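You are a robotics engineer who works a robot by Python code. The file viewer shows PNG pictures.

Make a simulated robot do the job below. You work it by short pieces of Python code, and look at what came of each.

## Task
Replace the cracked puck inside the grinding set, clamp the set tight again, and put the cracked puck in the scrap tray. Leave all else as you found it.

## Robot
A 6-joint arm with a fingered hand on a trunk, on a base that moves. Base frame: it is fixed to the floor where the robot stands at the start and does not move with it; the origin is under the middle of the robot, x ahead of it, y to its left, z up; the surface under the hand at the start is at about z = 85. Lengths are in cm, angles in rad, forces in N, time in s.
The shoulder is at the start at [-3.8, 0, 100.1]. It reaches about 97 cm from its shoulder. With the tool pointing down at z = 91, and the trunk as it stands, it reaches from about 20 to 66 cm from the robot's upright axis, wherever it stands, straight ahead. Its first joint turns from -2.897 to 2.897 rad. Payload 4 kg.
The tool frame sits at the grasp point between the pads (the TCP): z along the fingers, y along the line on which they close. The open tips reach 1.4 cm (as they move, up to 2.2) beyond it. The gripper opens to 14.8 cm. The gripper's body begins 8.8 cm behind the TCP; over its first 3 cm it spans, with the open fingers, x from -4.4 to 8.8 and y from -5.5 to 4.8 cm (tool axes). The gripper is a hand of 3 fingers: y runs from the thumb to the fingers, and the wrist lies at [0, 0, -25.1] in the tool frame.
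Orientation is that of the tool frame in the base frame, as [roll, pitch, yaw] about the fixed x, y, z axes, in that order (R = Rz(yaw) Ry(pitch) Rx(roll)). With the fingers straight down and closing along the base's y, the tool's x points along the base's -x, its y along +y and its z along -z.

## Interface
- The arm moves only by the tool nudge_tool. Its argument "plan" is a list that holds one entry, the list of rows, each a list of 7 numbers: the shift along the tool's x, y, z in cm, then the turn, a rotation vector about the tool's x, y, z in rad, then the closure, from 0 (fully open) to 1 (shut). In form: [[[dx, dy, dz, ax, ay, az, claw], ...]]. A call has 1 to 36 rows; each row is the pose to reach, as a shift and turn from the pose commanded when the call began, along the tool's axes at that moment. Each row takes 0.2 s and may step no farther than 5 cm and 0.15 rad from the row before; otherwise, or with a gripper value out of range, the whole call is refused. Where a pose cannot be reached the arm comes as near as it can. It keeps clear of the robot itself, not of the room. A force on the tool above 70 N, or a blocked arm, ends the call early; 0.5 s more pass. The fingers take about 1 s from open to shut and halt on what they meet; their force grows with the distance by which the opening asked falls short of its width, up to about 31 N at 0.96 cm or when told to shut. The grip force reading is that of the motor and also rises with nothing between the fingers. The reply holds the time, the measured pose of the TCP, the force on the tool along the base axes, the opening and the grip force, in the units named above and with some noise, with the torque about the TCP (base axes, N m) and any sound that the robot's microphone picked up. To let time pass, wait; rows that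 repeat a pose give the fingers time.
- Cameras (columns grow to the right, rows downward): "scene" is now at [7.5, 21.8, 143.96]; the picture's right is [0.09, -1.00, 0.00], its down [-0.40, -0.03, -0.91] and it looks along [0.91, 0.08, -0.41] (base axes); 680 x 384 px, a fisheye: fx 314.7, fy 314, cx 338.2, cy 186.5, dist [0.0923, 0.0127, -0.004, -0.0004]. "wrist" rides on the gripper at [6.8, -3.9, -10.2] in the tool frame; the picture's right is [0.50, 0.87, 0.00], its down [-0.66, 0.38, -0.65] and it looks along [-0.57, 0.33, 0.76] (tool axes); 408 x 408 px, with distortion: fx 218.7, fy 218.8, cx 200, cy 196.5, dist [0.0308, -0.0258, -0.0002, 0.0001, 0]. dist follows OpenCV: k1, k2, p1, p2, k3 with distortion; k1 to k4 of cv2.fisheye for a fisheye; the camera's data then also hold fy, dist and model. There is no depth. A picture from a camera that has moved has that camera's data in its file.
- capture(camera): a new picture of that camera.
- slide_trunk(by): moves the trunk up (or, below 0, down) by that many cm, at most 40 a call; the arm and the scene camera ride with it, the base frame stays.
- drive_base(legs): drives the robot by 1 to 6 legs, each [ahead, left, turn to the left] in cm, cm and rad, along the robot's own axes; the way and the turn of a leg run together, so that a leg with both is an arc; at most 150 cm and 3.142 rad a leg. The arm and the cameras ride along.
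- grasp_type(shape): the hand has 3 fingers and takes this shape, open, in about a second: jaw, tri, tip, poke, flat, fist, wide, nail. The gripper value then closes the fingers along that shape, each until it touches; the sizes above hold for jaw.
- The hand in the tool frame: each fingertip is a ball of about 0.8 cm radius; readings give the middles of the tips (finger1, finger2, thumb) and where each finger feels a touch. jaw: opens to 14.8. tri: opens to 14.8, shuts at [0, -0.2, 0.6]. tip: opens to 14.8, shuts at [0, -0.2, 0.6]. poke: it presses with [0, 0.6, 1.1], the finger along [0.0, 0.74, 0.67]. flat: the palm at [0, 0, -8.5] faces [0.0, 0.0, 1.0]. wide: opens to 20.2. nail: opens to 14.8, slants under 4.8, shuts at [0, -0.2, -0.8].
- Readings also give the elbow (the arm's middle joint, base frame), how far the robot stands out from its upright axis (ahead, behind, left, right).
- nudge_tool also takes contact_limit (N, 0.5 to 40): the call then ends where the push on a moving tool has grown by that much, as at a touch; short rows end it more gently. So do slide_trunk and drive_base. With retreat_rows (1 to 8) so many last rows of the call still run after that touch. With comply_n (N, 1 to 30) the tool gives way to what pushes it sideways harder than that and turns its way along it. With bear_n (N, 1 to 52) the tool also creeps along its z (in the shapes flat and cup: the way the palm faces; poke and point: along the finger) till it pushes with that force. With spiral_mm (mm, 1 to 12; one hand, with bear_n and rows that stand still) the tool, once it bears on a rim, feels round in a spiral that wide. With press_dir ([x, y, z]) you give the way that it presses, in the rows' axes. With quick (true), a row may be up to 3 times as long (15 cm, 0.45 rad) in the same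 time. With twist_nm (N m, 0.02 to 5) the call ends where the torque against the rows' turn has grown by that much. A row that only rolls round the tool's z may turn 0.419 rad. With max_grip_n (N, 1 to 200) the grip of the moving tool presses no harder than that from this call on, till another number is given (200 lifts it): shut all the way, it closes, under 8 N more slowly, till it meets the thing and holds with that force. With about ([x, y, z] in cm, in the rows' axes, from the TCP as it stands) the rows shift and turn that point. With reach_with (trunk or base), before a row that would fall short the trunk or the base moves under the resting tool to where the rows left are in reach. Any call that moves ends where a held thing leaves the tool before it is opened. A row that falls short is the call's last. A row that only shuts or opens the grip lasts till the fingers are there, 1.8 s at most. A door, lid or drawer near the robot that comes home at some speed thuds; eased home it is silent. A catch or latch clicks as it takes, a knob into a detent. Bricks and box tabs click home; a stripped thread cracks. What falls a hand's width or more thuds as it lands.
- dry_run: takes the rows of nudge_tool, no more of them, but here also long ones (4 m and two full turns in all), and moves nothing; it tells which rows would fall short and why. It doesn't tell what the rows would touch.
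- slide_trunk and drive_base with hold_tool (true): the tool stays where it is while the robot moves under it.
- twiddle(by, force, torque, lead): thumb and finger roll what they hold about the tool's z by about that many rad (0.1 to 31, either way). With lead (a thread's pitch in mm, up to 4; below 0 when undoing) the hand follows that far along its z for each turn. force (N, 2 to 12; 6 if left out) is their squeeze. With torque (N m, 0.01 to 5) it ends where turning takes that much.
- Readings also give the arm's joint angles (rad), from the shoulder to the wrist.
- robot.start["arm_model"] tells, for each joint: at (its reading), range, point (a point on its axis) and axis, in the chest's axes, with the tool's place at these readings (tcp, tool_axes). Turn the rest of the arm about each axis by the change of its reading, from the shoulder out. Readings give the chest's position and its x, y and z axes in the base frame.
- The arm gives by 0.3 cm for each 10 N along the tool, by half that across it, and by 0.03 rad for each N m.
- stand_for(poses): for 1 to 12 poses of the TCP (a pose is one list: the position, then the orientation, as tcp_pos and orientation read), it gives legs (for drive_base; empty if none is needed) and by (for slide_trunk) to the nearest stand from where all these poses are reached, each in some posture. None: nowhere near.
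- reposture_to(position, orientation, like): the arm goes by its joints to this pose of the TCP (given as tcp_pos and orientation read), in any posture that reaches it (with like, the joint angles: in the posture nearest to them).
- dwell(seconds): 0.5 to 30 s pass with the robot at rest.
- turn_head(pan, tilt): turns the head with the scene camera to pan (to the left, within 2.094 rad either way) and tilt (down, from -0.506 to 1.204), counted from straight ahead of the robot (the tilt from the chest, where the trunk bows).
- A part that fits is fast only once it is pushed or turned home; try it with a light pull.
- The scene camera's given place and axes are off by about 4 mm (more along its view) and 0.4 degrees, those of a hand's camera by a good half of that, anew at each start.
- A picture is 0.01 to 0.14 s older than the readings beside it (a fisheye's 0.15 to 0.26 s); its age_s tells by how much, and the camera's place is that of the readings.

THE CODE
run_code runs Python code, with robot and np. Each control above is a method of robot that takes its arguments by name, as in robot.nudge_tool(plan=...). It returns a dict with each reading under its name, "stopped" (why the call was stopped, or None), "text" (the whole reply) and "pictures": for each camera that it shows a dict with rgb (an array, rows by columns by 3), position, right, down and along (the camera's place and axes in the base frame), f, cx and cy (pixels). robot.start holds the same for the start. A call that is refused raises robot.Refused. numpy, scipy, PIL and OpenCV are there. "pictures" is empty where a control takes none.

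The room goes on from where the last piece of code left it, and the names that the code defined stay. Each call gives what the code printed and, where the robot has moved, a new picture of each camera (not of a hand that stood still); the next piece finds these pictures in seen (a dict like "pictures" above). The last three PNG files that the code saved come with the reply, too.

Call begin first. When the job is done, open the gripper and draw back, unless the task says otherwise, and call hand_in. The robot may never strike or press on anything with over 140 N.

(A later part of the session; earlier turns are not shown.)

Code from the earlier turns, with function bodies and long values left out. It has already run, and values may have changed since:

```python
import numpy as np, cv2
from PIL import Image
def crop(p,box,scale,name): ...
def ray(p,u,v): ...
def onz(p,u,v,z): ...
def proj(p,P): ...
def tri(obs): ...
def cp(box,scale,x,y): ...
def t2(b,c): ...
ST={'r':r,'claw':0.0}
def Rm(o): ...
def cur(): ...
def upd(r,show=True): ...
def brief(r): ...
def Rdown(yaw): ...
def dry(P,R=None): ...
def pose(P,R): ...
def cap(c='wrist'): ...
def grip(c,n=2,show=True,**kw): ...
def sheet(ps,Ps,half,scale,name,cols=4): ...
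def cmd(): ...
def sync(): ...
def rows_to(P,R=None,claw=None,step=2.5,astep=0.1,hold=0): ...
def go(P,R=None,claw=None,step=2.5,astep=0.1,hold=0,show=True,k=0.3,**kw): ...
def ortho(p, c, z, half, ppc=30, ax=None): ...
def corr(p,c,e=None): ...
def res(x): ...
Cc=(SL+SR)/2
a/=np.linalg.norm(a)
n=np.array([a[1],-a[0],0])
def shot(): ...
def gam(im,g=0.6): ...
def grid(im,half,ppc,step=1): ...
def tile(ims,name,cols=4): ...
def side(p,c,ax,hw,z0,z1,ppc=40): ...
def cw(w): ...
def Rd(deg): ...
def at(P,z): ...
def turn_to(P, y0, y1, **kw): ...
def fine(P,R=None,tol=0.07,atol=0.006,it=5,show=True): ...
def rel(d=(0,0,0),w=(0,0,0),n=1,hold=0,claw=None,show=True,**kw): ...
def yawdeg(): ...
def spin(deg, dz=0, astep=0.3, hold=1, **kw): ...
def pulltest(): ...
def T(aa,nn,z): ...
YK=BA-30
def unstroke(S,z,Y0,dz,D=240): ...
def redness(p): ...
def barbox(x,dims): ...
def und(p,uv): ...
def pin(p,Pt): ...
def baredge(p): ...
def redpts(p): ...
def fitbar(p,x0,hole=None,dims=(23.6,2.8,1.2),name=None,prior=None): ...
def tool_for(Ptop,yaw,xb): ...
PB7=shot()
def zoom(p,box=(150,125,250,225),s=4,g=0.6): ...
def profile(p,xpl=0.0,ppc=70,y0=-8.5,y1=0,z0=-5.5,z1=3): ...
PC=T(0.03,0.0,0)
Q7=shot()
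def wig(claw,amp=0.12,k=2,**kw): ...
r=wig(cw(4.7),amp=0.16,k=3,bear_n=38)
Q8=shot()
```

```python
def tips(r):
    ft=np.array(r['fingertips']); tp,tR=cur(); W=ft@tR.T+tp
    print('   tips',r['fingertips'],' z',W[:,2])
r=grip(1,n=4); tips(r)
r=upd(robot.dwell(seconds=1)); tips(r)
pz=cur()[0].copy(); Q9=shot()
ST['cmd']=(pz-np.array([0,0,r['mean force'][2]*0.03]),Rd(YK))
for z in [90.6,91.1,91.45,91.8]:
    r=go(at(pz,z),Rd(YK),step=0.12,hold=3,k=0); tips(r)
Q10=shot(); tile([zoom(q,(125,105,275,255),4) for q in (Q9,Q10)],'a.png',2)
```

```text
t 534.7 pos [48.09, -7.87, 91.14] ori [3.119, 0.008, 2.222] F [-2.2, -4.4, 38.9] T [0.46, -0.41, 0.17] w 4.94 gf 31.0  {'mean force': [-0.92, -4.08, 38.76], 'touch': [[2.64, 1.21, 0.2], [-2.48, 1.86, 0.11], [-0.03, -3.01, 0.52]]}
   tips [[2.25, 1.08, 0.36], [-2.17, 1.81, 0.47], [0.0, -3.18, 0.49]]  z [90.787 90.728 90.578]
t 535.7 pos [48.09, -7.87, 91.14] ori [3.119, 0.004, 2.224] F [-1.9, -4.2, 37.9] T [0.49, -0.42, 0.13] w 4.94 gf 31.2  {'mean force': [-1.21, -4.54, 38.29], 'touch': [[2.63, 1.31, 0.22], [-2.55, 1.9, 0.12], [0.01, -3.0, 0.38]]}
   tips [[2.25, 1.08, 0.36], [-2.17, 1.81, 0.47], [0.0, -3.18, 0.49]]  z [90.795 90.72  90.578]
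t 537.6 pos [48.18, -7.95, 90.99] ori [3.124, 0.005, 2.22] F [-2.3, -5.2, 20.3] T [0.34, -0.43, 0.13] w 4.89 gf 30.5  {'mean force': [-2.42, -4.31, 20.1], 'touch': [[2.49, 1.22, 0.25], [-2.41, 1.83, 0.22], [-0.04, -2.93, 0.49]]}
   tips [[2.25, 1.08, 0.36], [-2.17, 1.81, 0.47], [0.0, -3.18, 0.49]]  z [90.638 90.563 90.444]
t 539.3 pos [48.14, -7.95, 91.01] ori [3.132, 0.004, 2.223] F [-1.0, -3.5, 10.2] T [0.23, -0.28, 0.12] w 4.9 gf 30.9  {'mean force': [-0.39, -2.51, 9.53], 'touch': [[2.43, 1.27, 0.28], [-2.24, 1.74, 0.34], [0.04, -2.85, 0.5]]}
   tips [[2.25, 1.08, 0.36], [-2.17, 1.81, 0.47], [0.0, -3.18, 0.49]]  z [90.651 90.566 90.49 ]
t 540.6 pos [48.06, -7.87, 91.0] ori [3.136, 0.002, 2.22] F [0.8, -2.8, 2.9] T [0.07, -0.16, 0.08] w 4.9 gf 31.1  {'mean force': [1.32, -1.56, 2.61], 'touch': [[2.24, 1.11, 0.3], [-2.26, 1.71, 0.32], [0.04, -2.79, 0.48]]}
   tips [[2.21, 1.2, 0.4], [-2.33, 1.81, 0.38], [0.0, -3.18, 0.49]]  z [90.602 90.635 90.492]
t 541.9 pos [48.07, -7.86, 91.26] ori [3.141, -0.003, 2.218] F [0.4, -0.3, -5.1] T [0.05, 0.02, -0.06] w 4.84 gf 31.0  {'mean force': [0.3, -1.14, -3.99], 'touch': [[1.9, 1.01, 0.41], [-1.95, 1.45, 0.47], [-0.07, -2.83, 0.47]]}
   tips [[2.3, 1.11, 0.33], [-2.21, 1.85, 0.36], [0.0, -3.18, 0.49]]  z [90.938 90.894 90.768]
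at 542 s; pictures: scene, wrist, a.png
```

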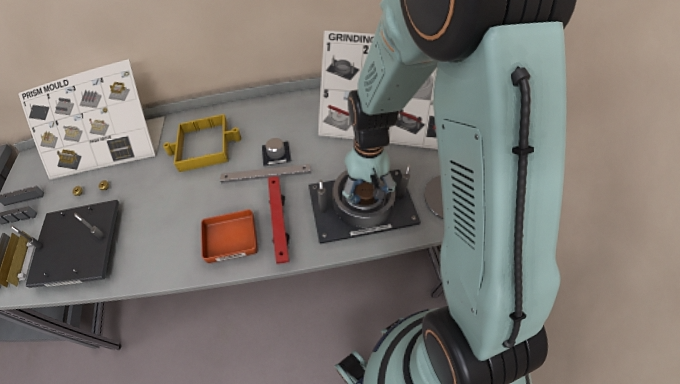

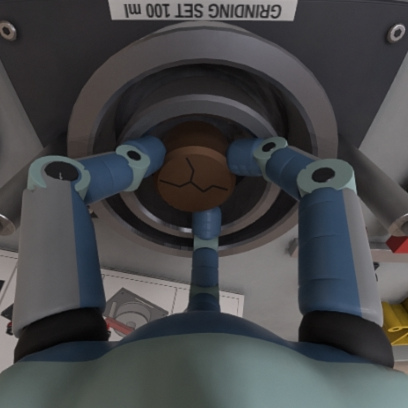

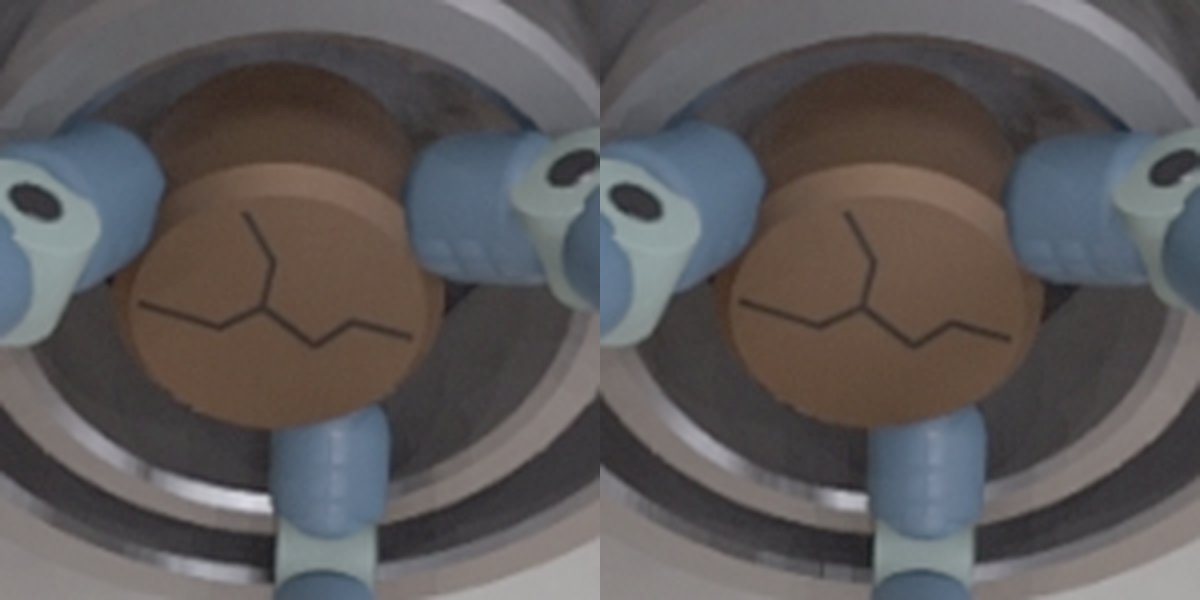

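```python
r=go(at(pz,93.0),Rd(YK),step=0.2,hold=3,k=0); tips(r)
Q11=shot()
r=upd(robot.dwell(seconds=6)); tips(r)
Q12=shot(); tile([zoom(q,(125,105,275,255),4) for q in (Q11,Q12)],'a.png',2)
tile([grid(gam(ortho(PB7,T(33.5,-3,0),z,10,30)),10,30) for z in (85,87.5)],'b.png',2)
```

```text
t 544.0 pos [48.09, -7.77, 92.57] ori [-3.14, -0.001, 2.218] F [0.3, -0.3, -5.9] T [0.04, 0.0, 0.01] w 4.84 gf 31.0  {'mean force': [0.09, 0.03, -5.73], 'touch': [[1.94, 0.86, 0.42], [-1.95, 1.49, 0.39], [0.03, -2.83, 0.58]]}
   tips [[2.3, 1.11, 0.33], [-2.21, 1.85, 0.36], [0.0, -3.18, 0.49]]  z [92.241 92.205 92.085]
t 550.0 pos [48.09, -7.77, 92.56] ori [-3.14, -0.001, 2.218] F [-0.7, 0.9, -5.5] T [0.03, -0.01, -0.04] w 4.84 gf 31.5  {'mean force': [-0.16, 0.05, -5.86], 'touch': [[1.89, 0.98, 0.47], [-1.89, 1.57, 0.46], [0.01, -2.62, 0.53]]}
   tips [[2.3, 1.11, 0.33], [-2.21, 1.85, 0.36], [0.0, -3.18, 0.49]]  z [92.231 92.195 92.075]
at 550 s; pictures: scene, wrist, a.png, b.png
```

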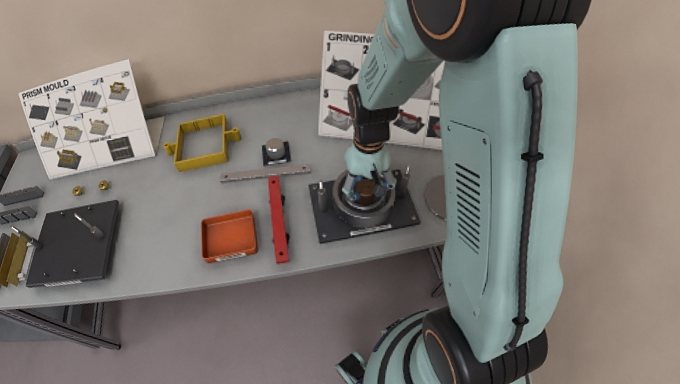

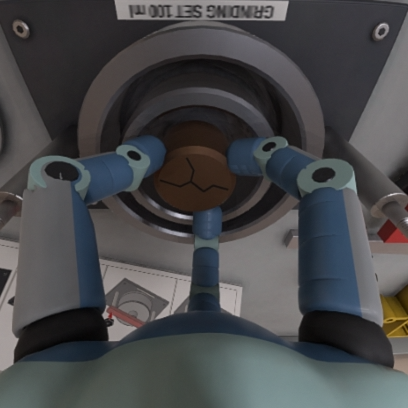

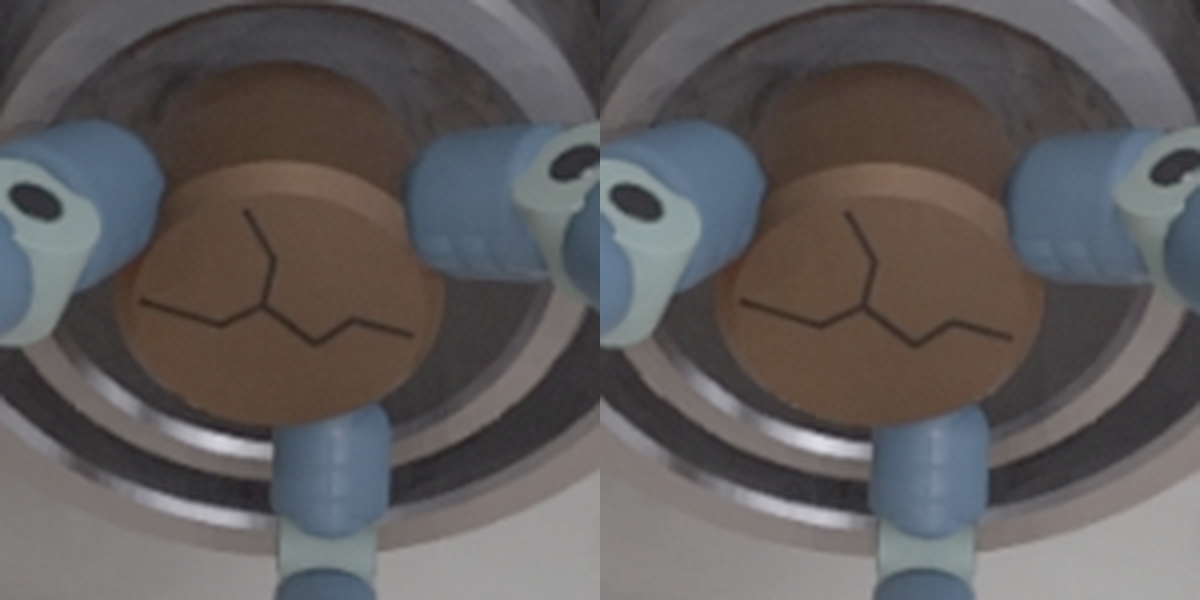

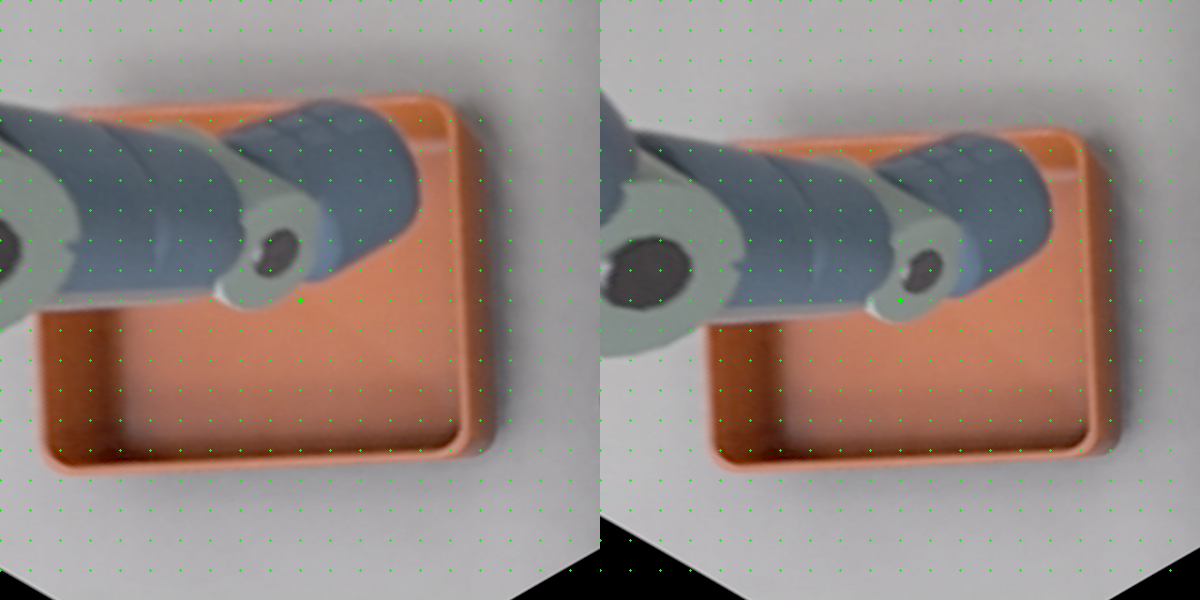

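```python
r=go(at(pz,103.8),step=0.6,k=0.5)
TP=T(33.6,-3,0)
r=go(at(TP,103.8),step=1.0); 
r=go(at(TP,93),step=0.8,hold=1,contact_limit=5)
Q13=shot(); crop(Q13,(0,0,408,408),2.5,'a.png')
```

```text
t 554.0 pos [48.02, -7.69, 103.47] ori [3.141, -0.001, 2.218] F [-0.1, 0.5, -5.5] T [0.03, -0.03, -0.02] w 4.84 gf 31.0  {'touch': [[1.88, 0.93, 0.39], [-1.91, 1.59, 0.36], [0.08, -2.72, 0.52]]}
t 561.3 pos [58.25, 24.22, 103.64] ori [-3.14, -0.001, 2.218] F [0.0, -0.5, -5.7] T [0.03, -0.03, 0.02] w 4.83 gf 30.4  {'touch': [[1.9, 0.86, 0.43], [-1.91, 1.43, 0.43], [-0.01, -2.83, 0.52]]}
t 566.0 pos [58.4, 24.33, 92.78] ori [-3.14, -0.001, 2.218] F [-1.5, 0.8, -5.9] T [0.03, 0.03, -0.05] w 4.84 gf 30.2  {'touch': [[1.88, 0.93, 0.37], [-1.9, 1.54, 0.41], [-0.07, -2.86, 0.5]]}
at 566 s; pictures: scene, wrist, a.png
```

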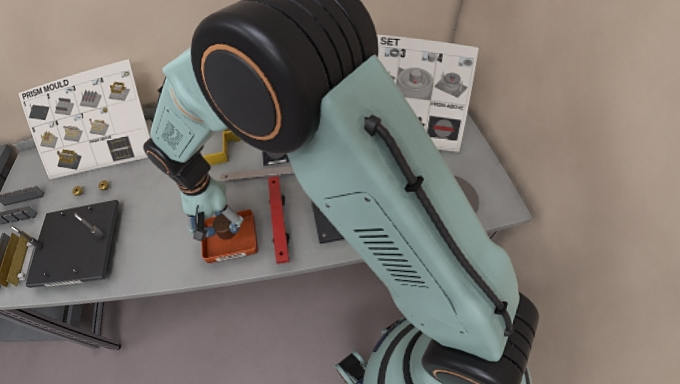

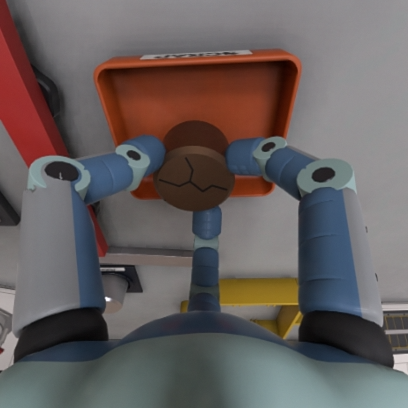

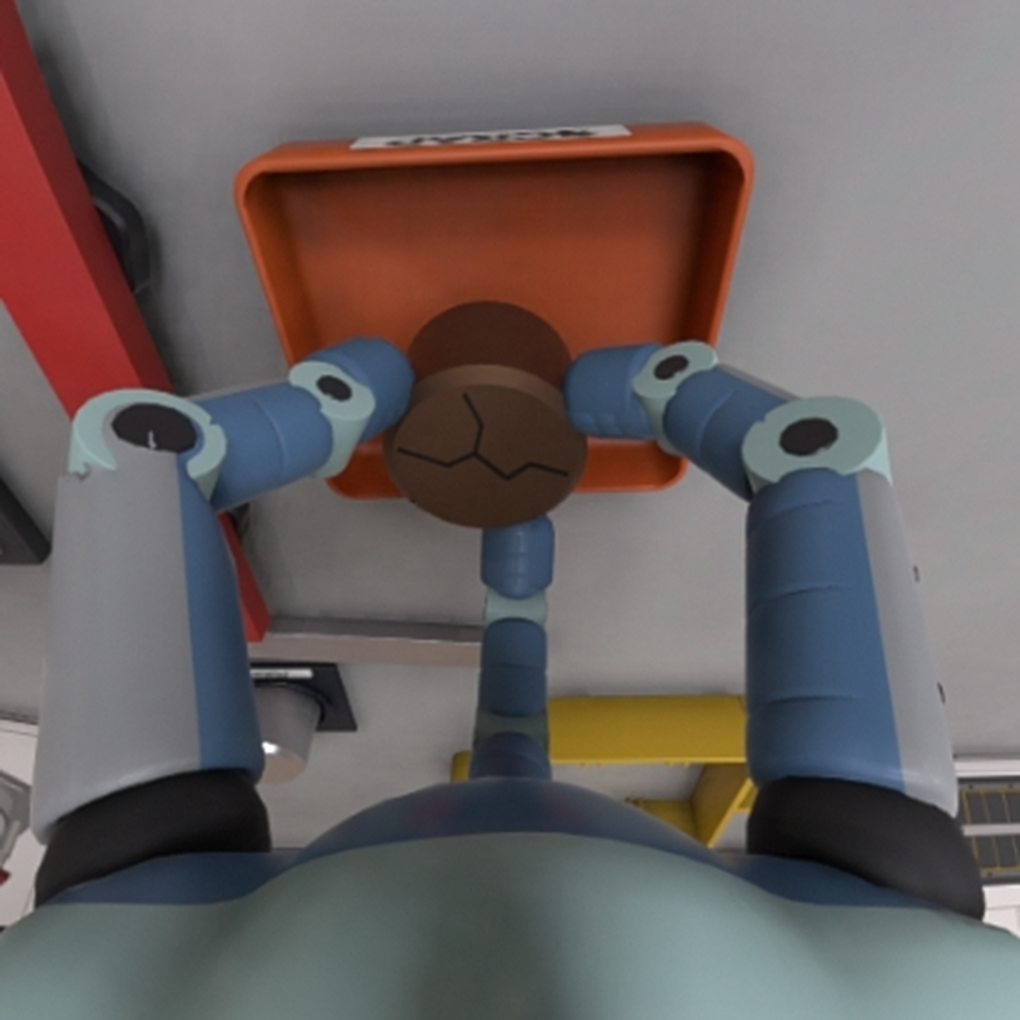

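```python
r=go(at(TP,90.3),step=0.6,contact_limit=5)
if not r['stopped']: r=go(at(TP,88.2),step=0.2,contact_limit=5)
assert r['stopped']
sync(); rel(d=(0,0,0.15),hold=2)
tz=cur()[0].copy()
grip(cw(6.5),n=3)
sync(); go(at(tz,95),Rd(YK),step=1,hold=1); Q14=shot()
go(at(tz,100))
NP=np.array([74.3,1.6,0])
go(at(NP,100),claw=cw(8)); go(at(NP,96),hold=2); N1=shot()
turn_to(at(NP,97),YK,YK-150,hold=2); N2=shot()
turn_to(at(NP,97),YK-150,YK,hold=2)
crop(Q14,(0,0,408,408),2,'a.png')
tile([grid(gam(ortho(p,NP,z,6,50)),6,50) for p,z in [(N1,89),(N2,89),(N1,85.2),(N2,85.2)]],'b.png',2)
```

```text
t 567.6 pos [58.33, 24.29, 90.01] ori [-3.14, -0.001, 2.218] F [-0.2, 0.2, -6.3] T [0.01, 0.0, 0.03] w 4.83 gf 31.1  {'touch': [[1.88, 0.93, 0.42], [-1.91, 1.54, 0.36], [0.01, -2.84, 0.52]]}
t 569.6 pos [58.48, 24.16, 89.29] ori [-3.14, 0.002, 2.219] F [-1.1, -0.3, -3.6] T [-0.07, 0.02, -0.02] w 4.83 gf 31.1 STOP:stopped in row 7: the force on the tool changed by as much as was asked; the commanded pose now lies on the row's line, as far along as the tool got {'touch': [[1.93, 0.94, 0.41], [-1.84, 1.48, 0.4], [0.04, -2.85, 0.47]], 'stopped in row 7': "the force on the tool changed by as much as was asked; the commanded pose now lies on the row's line, as far along as the tool got"}
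t 570.2 pos [58.49, 24.17, 89.26] ori [-3.14, 0.002, 2.219] F [0.1, 0.2, -1.7] T [-0.06, -0.02, -0.03] w 4.83 gf 31.2  {'mean force': [-0.4, 0.22, -1.52], 'touch': [[1.88, 0.89, 0.42], [-1.96, 1.55, 0.42], [-0.01, -2.79, 0.5]]}
t 572.0 pos [58.48, 24.17, 89.29] ori [-3.14, 0.0, 2.219] F [-1.0, -0.5, -0.4] T [0.01, 0.02, 0.02] w 6.64 gf 0.0  {'mean force': [-0.07, 0.27, -0.2]}
t 573.6 pos [58.29, 24.31, 94.78] ori [-3.14, 0.0, 2.219] F [-0.5, 0.1, 0.8] T [-0.01, 0.02, -0.01] w 6.64 gf 0.0  
t 574.6 pos [58.53, 24.28, 99.95] ori [-3.14, 0.002, 2.219] F [-0.2, 0.0, 1.1] T [0.01, 0.03, 0.04] w 6.63 gf 0.0  
t 577.4 pos [74.05, 1.53, 100.18] ori [3.139, 0.003, 2.218] F [-0.2, 0.1, 0.6] T [0.01, 0.01, -0.01] w 7.95 gf 0.0  
t 578.2 pos [74.26, 1.49, 95.9] ori [3.139, 0.005, 2.218] F [0.9, 0.5, 0.1] T [0.01, 0.01, -0.01] w 7.95 gf 0.1  {'mean force': [0.42, -0.04, -0.4]}
t 582.6 pos [74.23, 1.57, 96.96] ori [-3.138, -0.004, -0.402] F [0.7, 0.5, 0.6] T [0.0, -0.04, 0.02] w 7.95 gf 0.1  {'mean force': [-0.19, -0.19, -0.4]}
t 586.9 pos [74.26, 1.62, 97.06] ori [3.14, -0.001, 2.214] F [-0.4, -0.6, 0.0] T [-0.03, -0.01, 0.0] w 7.95 gf 0.0  {'mean force': [0.14, 0.47, 0.0]}
at 587 s; pictures: scene, wrist, a.png, b.png
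```

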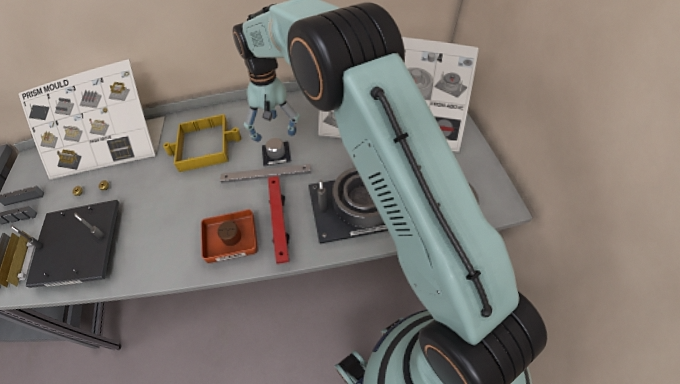

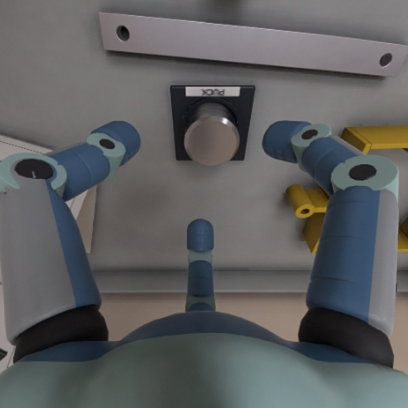

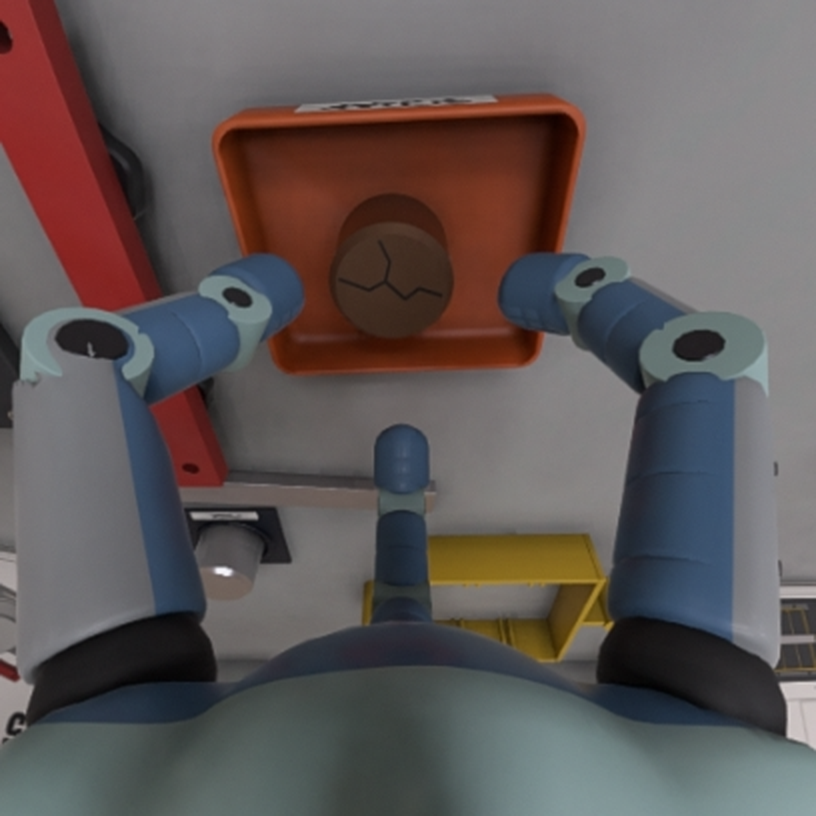

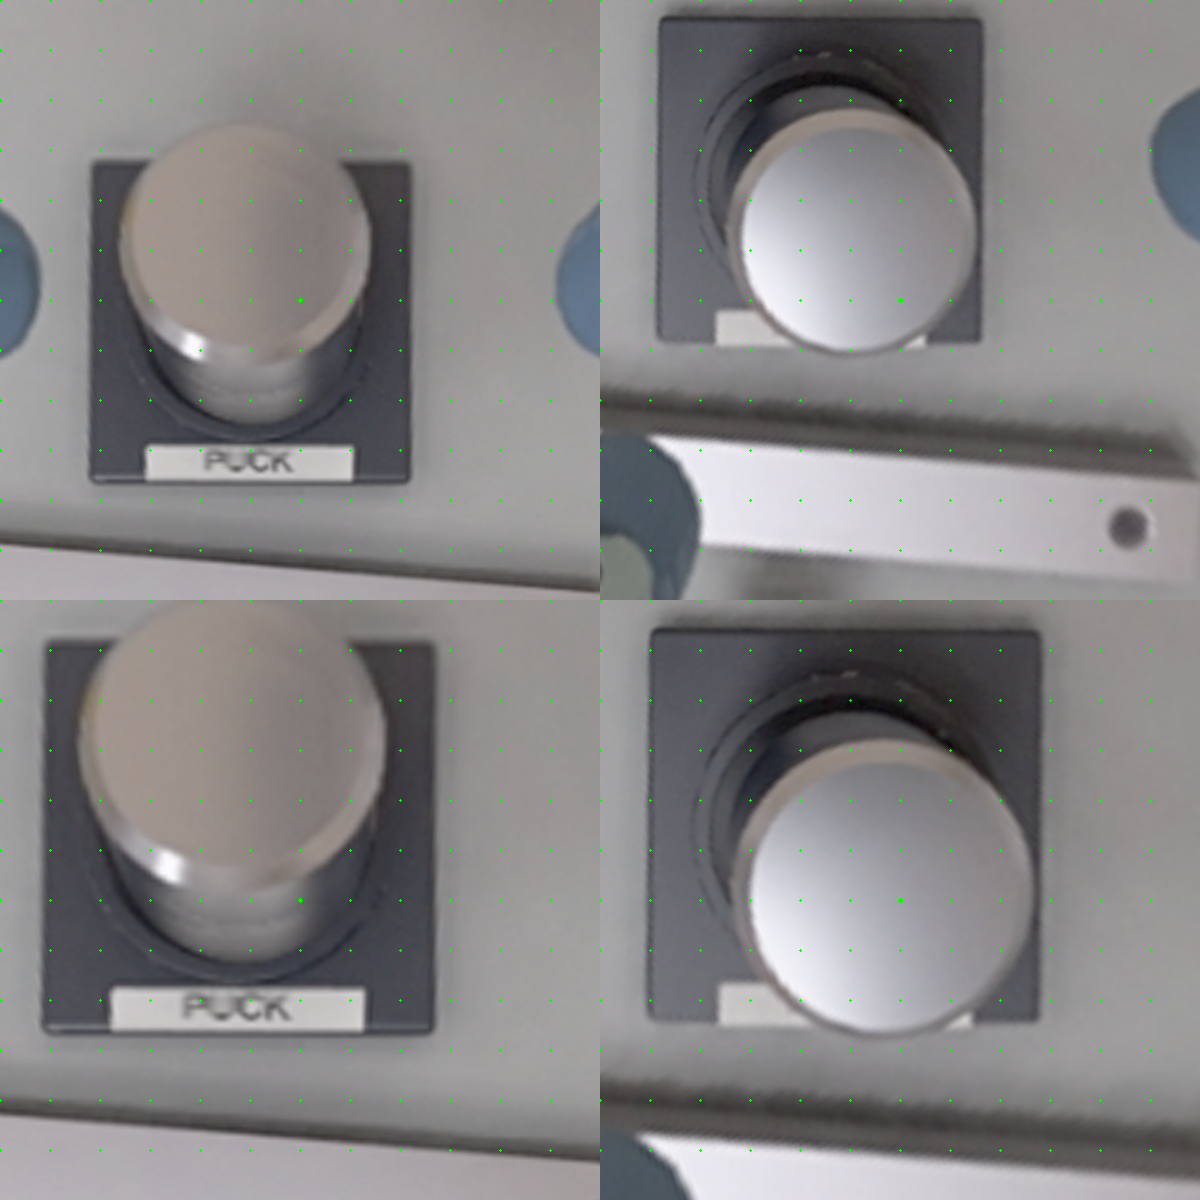

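```python
def from_ortho(p,c,z,half,ppc,x,y): return proj(p,at(c,z)-(x/ppc-half)*a-(y/ppc-half)*n)[0]
X,e=tri([(N1,*from_ortho(N1,NP,89,6,50,245,236)),(N2,*from_ortho(N2,NP,89,6,50,857-600,240))]); print(X,e)
NPc=X.copy()
go(at(NPc,92),Rd(YK),claw=cw(6.4),hold=2)
go(at(NPc,NPc[2]+0.05),step=0.6,hold=2,contact_limit=4)
fine(at(NPc,NPc[2]+0.05),tol=0.13,it=3)
grip(cw(5.4),n=2); r=grip(1,n=3); tips(r)
NG=cur()[0].copy(); N3=shot()
sync()
r=go(at(NG,NG[2]+1.2),Rd(YK),step=0.2,hold=3); tips(r)
r=upd(robot.dwell(seconds=3)); N4=shot()
tile([zoom(q,(125,105,275,255),4) for q in (N3,N4)],'a.png',2)
```

```text
[75.814  2.035 89.165] [0.1, 0.1]
t 588.3 pos [75.86, 2.02, 91.74] ori [3.138, 0.0, 2.213] F [-0.4, -0.4, 0.0] T [-0.02, 0.0, -0.01] w 6.34 gf 0.1  {'mean force': [0.24, 0.01, 0.0]}
t 589.9 pos [75.83, 2.15, 89.23] ori [3.141, 0.0, 2.221] F [-0.4, 0.3, 0.1] T [0.0, -0.02, 0.0] w 6.35 gf 0.2  {'mean force': [0.17, -0.34, 0.12]}
t 589.9 pos [75.83, 2.15, 89.23] ori [3.141, 0.0, 2.221] F [-0.4, 0.3, 0.1] T [0.0, -0.02, 0.0] w 6.35 gf 0.2  {'mean force': [0.17, -0.34, 0.12]}
t 591.0 pos [75.82, 2.13, 89.23] ori [3.141, 0.0, 2.221] F [-1.0, 0.2, 0.0] T [0.0, 0.0, -0.01] w 5.38 gf 0.1  {'mean force': [0.28, 0.05, 0.09]}
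t 592.9 pos [75.85, 2.0, 89.19] ori [3.141, 0.0, 2.221] F [0.0, -0.5, -0.2] T [-0.01, 0.0, -0.03] w 4.63 gf 31.0  {'mean force': [-0.18, -0.05, 0.1], 'touch': [[2.06, 1.2, 0.51], [-2.23, 1.33, 0.52], [-0.03, -2.39, 0.54]]}
   tips [[2.4, 1.49, 0.59], [-2.54, 1.51, 0.55], [-0.04, -2.9, 0.5]]  z [88.601 88.641 88.688]
t 595.6 pos [75.77, 2.14, 90.5] ori [-3.14, -0.001, 2.212] F [0.1, 0.0, -6.2] T [0.01, 0.0, -0.02] w 4.59 gf 31.1  {'mean force': [0.0, 0.08, -5.99], 'touch': [[2.05, 1.33, 0.47], [-2.19, 1.33, 0.56], [0.08, -2.42, 0.46]]}
   tips [[2.4, 1.49, 0.59], [-2.54, 1.51, 0.55], [0.04, -2.79, 0.49]]  z [89.91  89.945 90.014]
t 598.6 pos [75.78, 2.14, 90.51] ori [-3.14, -0.001, 2.212] F [0.5, 0.2, -5.6] T [-0.02, 0.0, -0.02] w 4.59 gf 31.5  {'mean force': [-0.16, 0.03, -5.9], 'touch': [[2.14, 1.33, 0.57], [-2.18, 1.29, 0.48], [0.05, -2.44, 0.52]]}
at 599 s; pictures: scene, wrist, a.png
```

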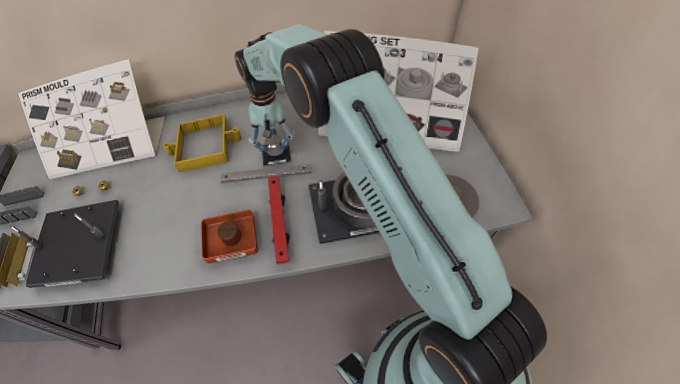

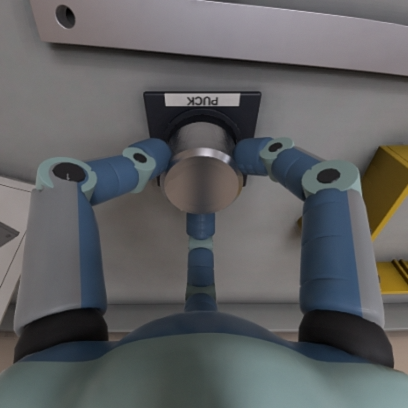

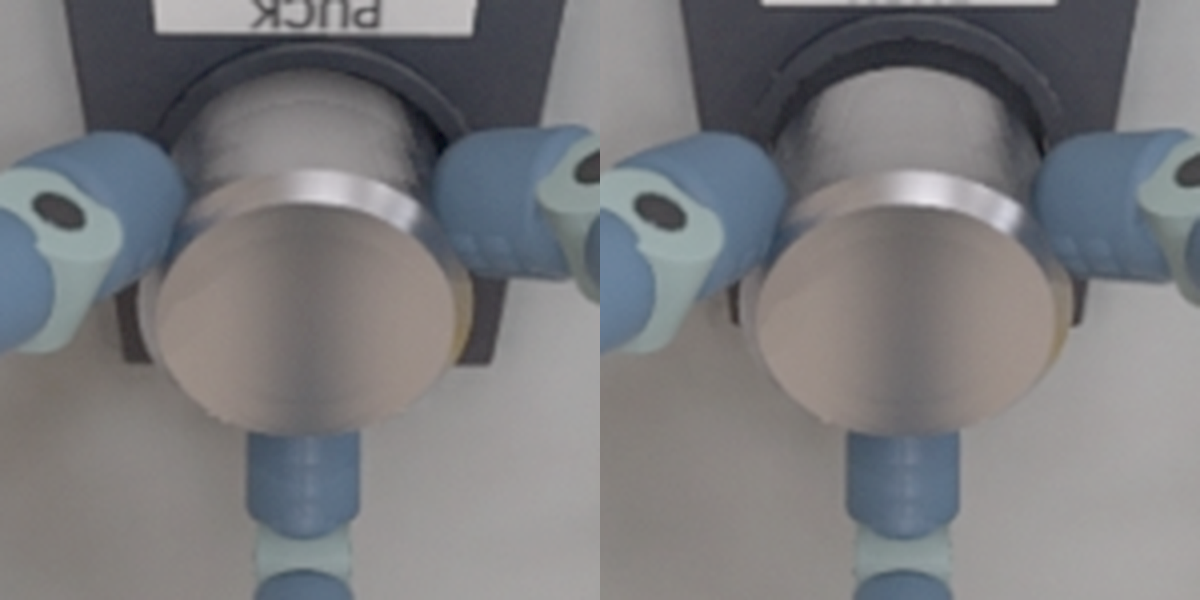

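```python
go(at(NG,98),step=1.0)
go(T(10,16,104),step=1.2)
go(at(PC,104.5),step=1.2,hold=2); N5=shot()
go(T(0,6,104.5),step=1.2,hold=2); N6=shot()
tile([grid(gam(ortho(p,Cc,90.8,8,40)),8,40) for p in (N5,N6)],'a.png',2)
```

```text
t 600.6 pos [75.9, 2.07, 97.96] ori [3.141, 0.0, 2.212] F [-0.6, 0.4, -5.6] T [0.02, 0.03, 0.0] w 4.57 gf 31.1  {'touch': [[1.98, 1.29, 0.52], [-2.28, 1.33, 0.44], [0.01, -2.38, 0.49]]}
t 603.2 pos [66.61, -4.85, 104.22] ori [-3.14, -0.001, 2.221] F [-0.2, 0.9, -5.4] T [0.01, 0.02, -0.04] w 4.56 gf 31.1  {'touch': [[1.99, 1.26, 0.48], [-2.23, 1.36, 0.44], [0.05, -2.37, 0.54]]}
t 606.9 pos [48.06, -7.76, 104.57] ori [-3.14, -0.001, 2.221] F [0.2, 0.5, -5.8] T [-0.02, 0.0, 0.01] w 4.56 gf 30.9  {'mean force': [-0.61, -0.24, -5.92], 'touch': [[2.01, 1.32, 0.55], [-2.29, 1.29, 0.52], [0.01, -2.49, 0.56]]}
t 608.5 pos [53.42, -10.09, 104.42] ori [3.141, 0.003, 2.222] F [0.7, 0.0, -5.0] T [-0.01, -0.02, 0.0] w 4.56 gf 31.0  {'mean force': [0.29, -0.04, -6.09], 'touch': [[2.04, 1.29, 0.49], [-2.26, 1.25, 0.52], [0.07, -2.41, 0.51]]}
at 608 s; pictures: scene, wrist, a.png
```

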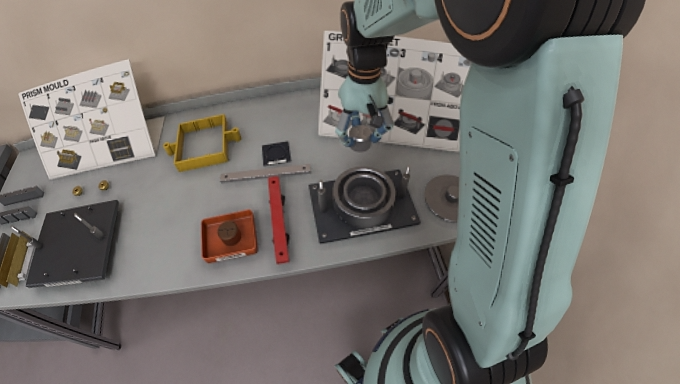

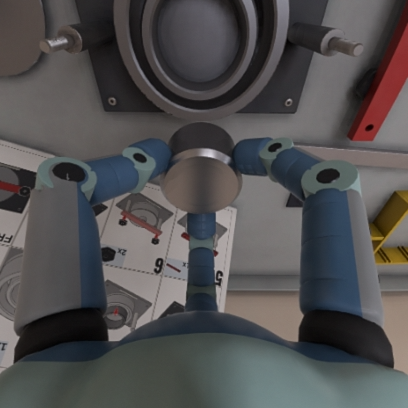

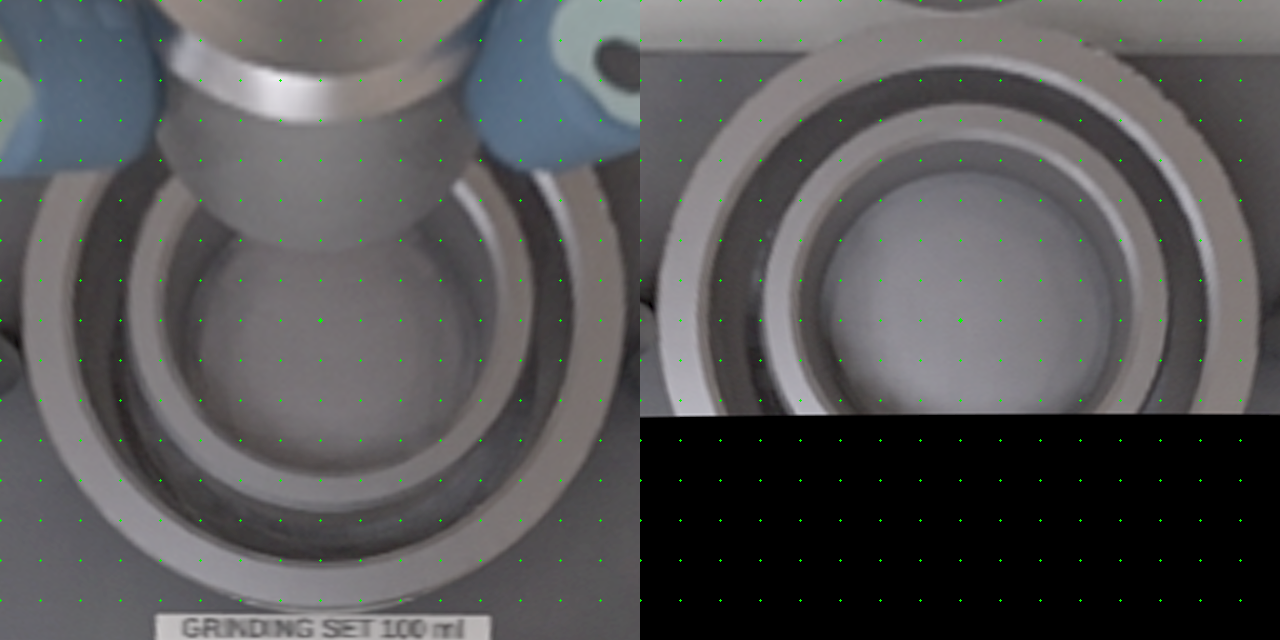

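```python
PC2=T(-0.1,0.15,0)
go(at(PC2,104.5),step=1.5)
go(at(PC2,97),step=1.0,hold=1)
r=go(at(PC2,92.3),step=0.5,hold=2,contact_limit=5)
fine(at(PC2,92.1),tol=0.12,it=3)
for z in [91.5,91.2,90.95,90.7]:
    r=go(at(PC2,z),step=0.15,hold=2,k=0); tips(r)
    if r['mean force'][2]>3: break
N7=shot(); Image.fromarray(zoom(N7,(100,80,300,280),5)).save('a.png')
```

```text
t 609.8 pos [48.01, -7.95, 104.54] ori [-3.141, -0.001, 2.221] F [-0.7, 0.7, -5.6] T [0.0, 0.03, 0.0] w 4.56 gf 30.7  {'touch': [[2.05, 1.29, 0.52], [-2.25, 1.33, 0.46], [0.05, -2.42, 0.45]]}
t 612.0 pos [48.06, -7.9, 96.97] ori [-3.141, -0.003, 2.221] F [-0.6, 1.5, -6.0] T [0.03, -0.01, 0.0] w 4.56 gf 31.5  {'touch': [[2.07, 1.31, 0.46], [-2.23, 1.25, 0.58], [-0.04, -2.41, 0.54]]}
t 614.9 pos [48.16, -8.03, 92.37] ori [3.141, 0.004, 2.217] F [-0.3, 0.4, -5.3] T [0.02, -0.02, 0.02] w 4.56 gf 30.9  {'mean force': [0.2, 0.08, -6.08], 'touch': [[1.98, 1.31, 0.49], [-2.27, 1.28, 0.48], [-0.04, -2.41, 0.56]]}
  fine [ 0.03  0.04 -0.1 ]
t 615.8 pos [48.08, -8.0, 92.2] ori [3.141, 0.002, 2.217] F [-0.8, -1.2, -6.7] T [0.03, 0.02, 0.0] w 4.56 gf 31.6  {'touch': [[1.98, 1.29, 0.52], [-2.32, 1.29, 0.54], [-0.03, -2.46, 0.46]]}
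t 617.5 pos [48.04, -8.11, 91.47] ori [3.141, 0.004, 2.217] F [-0.7, 0.1, -6.2] T [0.0, 0.02, 0.02] w 4.56 gf 31.0  {'mean force': [-0.6, 0.2, -5.56], 'touch': [[1.95, 1.35, 0.5], [-2.38, 1.25, 0.44], [0.01, -2.49, 0.44]]}
   tips [[2.45, 1.54, 0.49], [-2.64, 1.47, 0.49], [0.07, -2.82, 0.47]]  z [90.971 90.991 90.998]
t 618.8 pos [48.06, -8.09, 91.43] ori [3.139, 0.002, 2.217] F [-2.3, -0.6, 0.3] T [-0.05, -0.16, 0.0] w 4.55 gf 30.9  {'mean force': [-1.61, 0.58, -0.8], 'touch': [[2.11, 1.26, 0.49], [-2.47, 1.38, 0.42], [0.05, -2.34, 0.52]]}
   tips [[2.46, 1.4, 0.54], [-2.64, 1.47, 0.49], [0.07, -2.82, 0.47]]  z [90.889 90.949 90.953]
t 620.1 pos [48.05, -8.07, 91.4] ori [3.135, 0.002, 2.216] F [-2.1, -1.0, 3.9] T [0.07, -0.26, 0.0] w 4.55 gf 30.5  {'mean force': [-1.62, -0.34, 4.67], 'touch': [[2.28, 1.37, 0.38], [-2.64, 1.43, 0.56], [-0.02, -2.44, 0.48]]}
   tips [[2.46, 1.4, 0.54], [-2.64, 1.47, 0.49], [0.07, -2.82, 0.47]]  z [90.864 90.925 90.911]
at 620 s; pictures: scene, wrist, a.png
```

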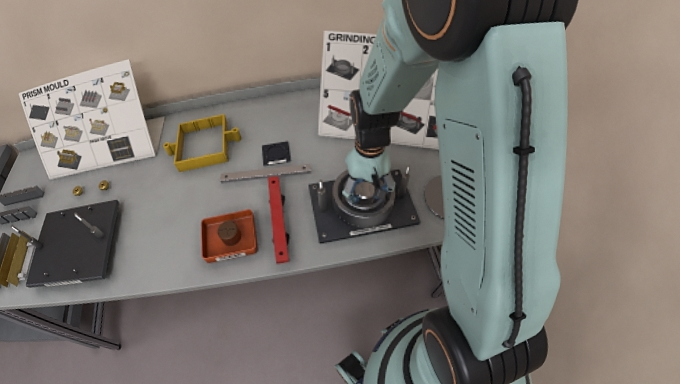

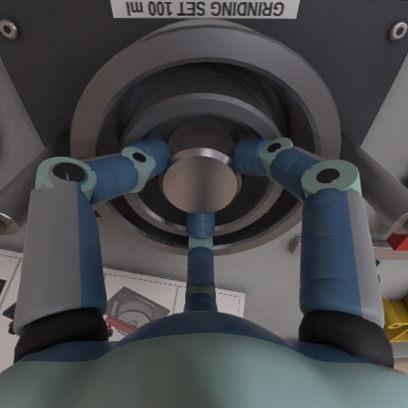

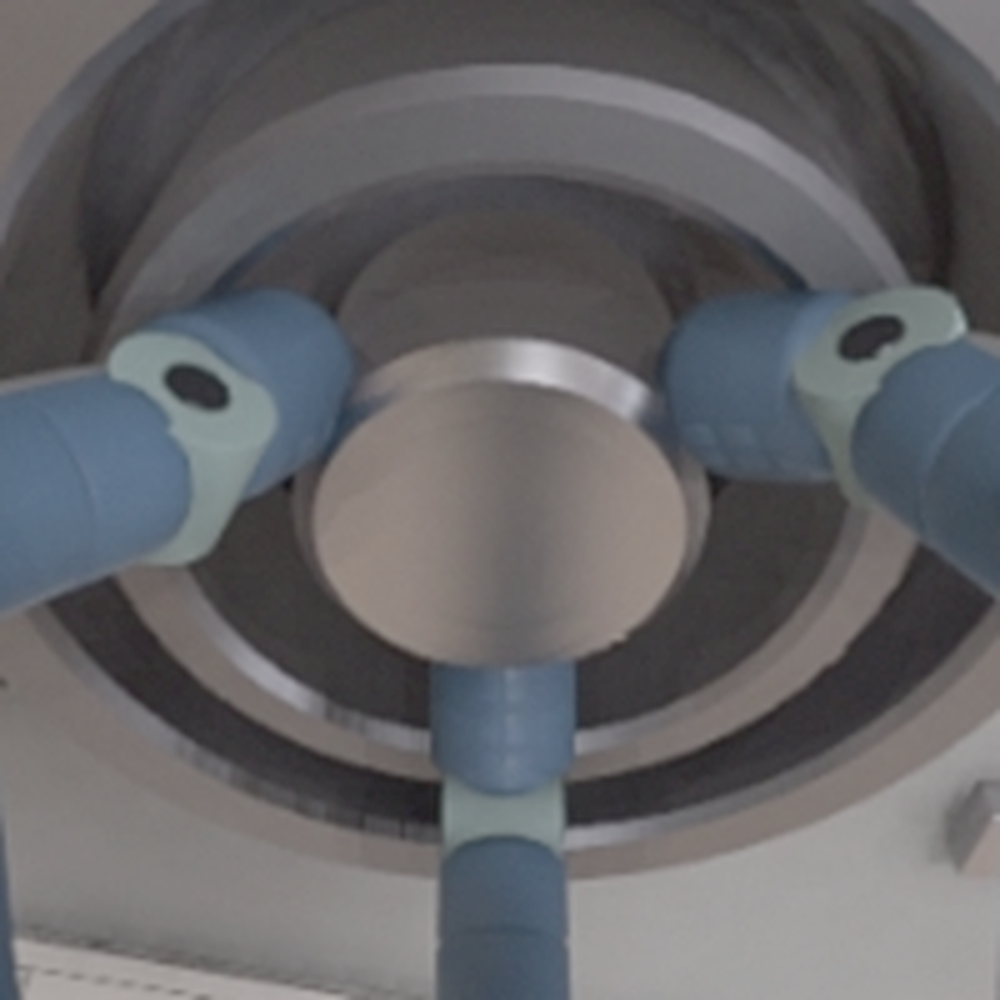

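```python
go(at(PC2,91.3),step=0.15,hold=2,k=0)
for w in [4.3,4.62,4.95]:
    r=grip(cw(w),n=3); print(r.get('sound'))
N8=shot()
sync(); go(at(PC2,93.5),Rd(YK),step=0.3,hold=1)
go(at(PC2,100),claw=cw(8.5),step=1,hold=3); N9=shot()
turn_to(T(0,0,102),YK,YK-180,hold=2); N10=shot()
turn_to(T(0,0,105),YK-180,YK,hold=2)
tile([grid(gam(ortho(p,Cc,90.75,8,40)),8,40) for p in (N9,N10)]+[zoom(N8,(120,100,280,260),4),zoom(N9,(120,30,280,190),4)],'a.png',2)
```

```text
t 621.6 pos [48.04, -8.07, 91.43] ori [3.14, -0.001, 2.216] F [-1.0, -0.7, -2.1] T [-0.02, -0.06, 0.0] w 4.53 gf 31.0  {'mean force': [-1.09, -0.7, -2.65], 'touch': [[2.14, 1.3, 0.48], [-2.32, 1.33, 0.53], [0.04, -2.47, 0.51]]}
t 622.7 pos [48.01, -8.04, 91.43] ori [3.14, -0.002, 2.216] F [-2.1, 0.1, -3.6] T [-0.01, -0.05, 0.02] w 4.57 gf 9.0  {'mean force': [-1.92, 0.66, -2.7], 'touch': [[2.12, 1.3, 0.51], [-2.73, 1.26, 0.49], [-0.06, -2.55, 0.63]]}
None
t 623.7 pos [48.04, -8.04, 91.48] ori [3.139, -0.002, 2.214] F [-1.5, 2.4, 0.3] T [0.04, -0.05, -0.03] w 4.61 gf 0.0  {'mean force': [-2.2, 1.86, -0.14], 'touch': [[2.8, 1.71, 0.44], [-3.25, 1.47, 0.55], [-0.12, -3.46, 0.43]]}
None
t 624.7 pos [48.09, -7.92, 91.33] ori [3.139, -0.002, 2.214] F [-1.7, 2.4, 1.7] T [0.02, -0.1, -0.07] w 4.96 gf 0.1  {'mean force': [-1.53, 2.27, 0.93], 'touch': [[3.13, 1.89, 0.25], [-3.4, 1.64, 0.45], [-0.13, -3.63, 0.46]]}
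None
t 626.6 pos [48.2, -7.99, 93.46] ori [3.14, -0.002, 2.214] F [0.4, 0.5, 0.2] T [0.01, -0.01, 0.03] w 4.91 gf 0.0  
t 628.7 pos [48.25, -8.02, 100.03] ori [-3.142, -0.001, 2.225] F [0.2, 0.3, -0.2] T [0.01, 0.0, 0.01] w 8.44 gf 0.1  {'mean force': [-0.26, 0.05, 0.15]}
t 634.5 pos [47.93, -7.74, 101.91] ori [-3.14, 0.002, -0.926] F [0.8, -0.9, 0.5] T [-0.01, 0.0, -0.05] w 8.44 gf 0.0  {'mean force': [0.14, -0.01, -0.09]}
t 640.3 pos [48.15, -7.85, 104.93] ori [-3.139, -0.002, 2.224] F [-1.1, -0.9, 0.2] T [0.01, 0.03, -0.05] w 8.44 gf 0.0  {'mean force': [-0.09, 0.11, 0.36]}
at 640 s; pictures: scene, wrist, a.png
```

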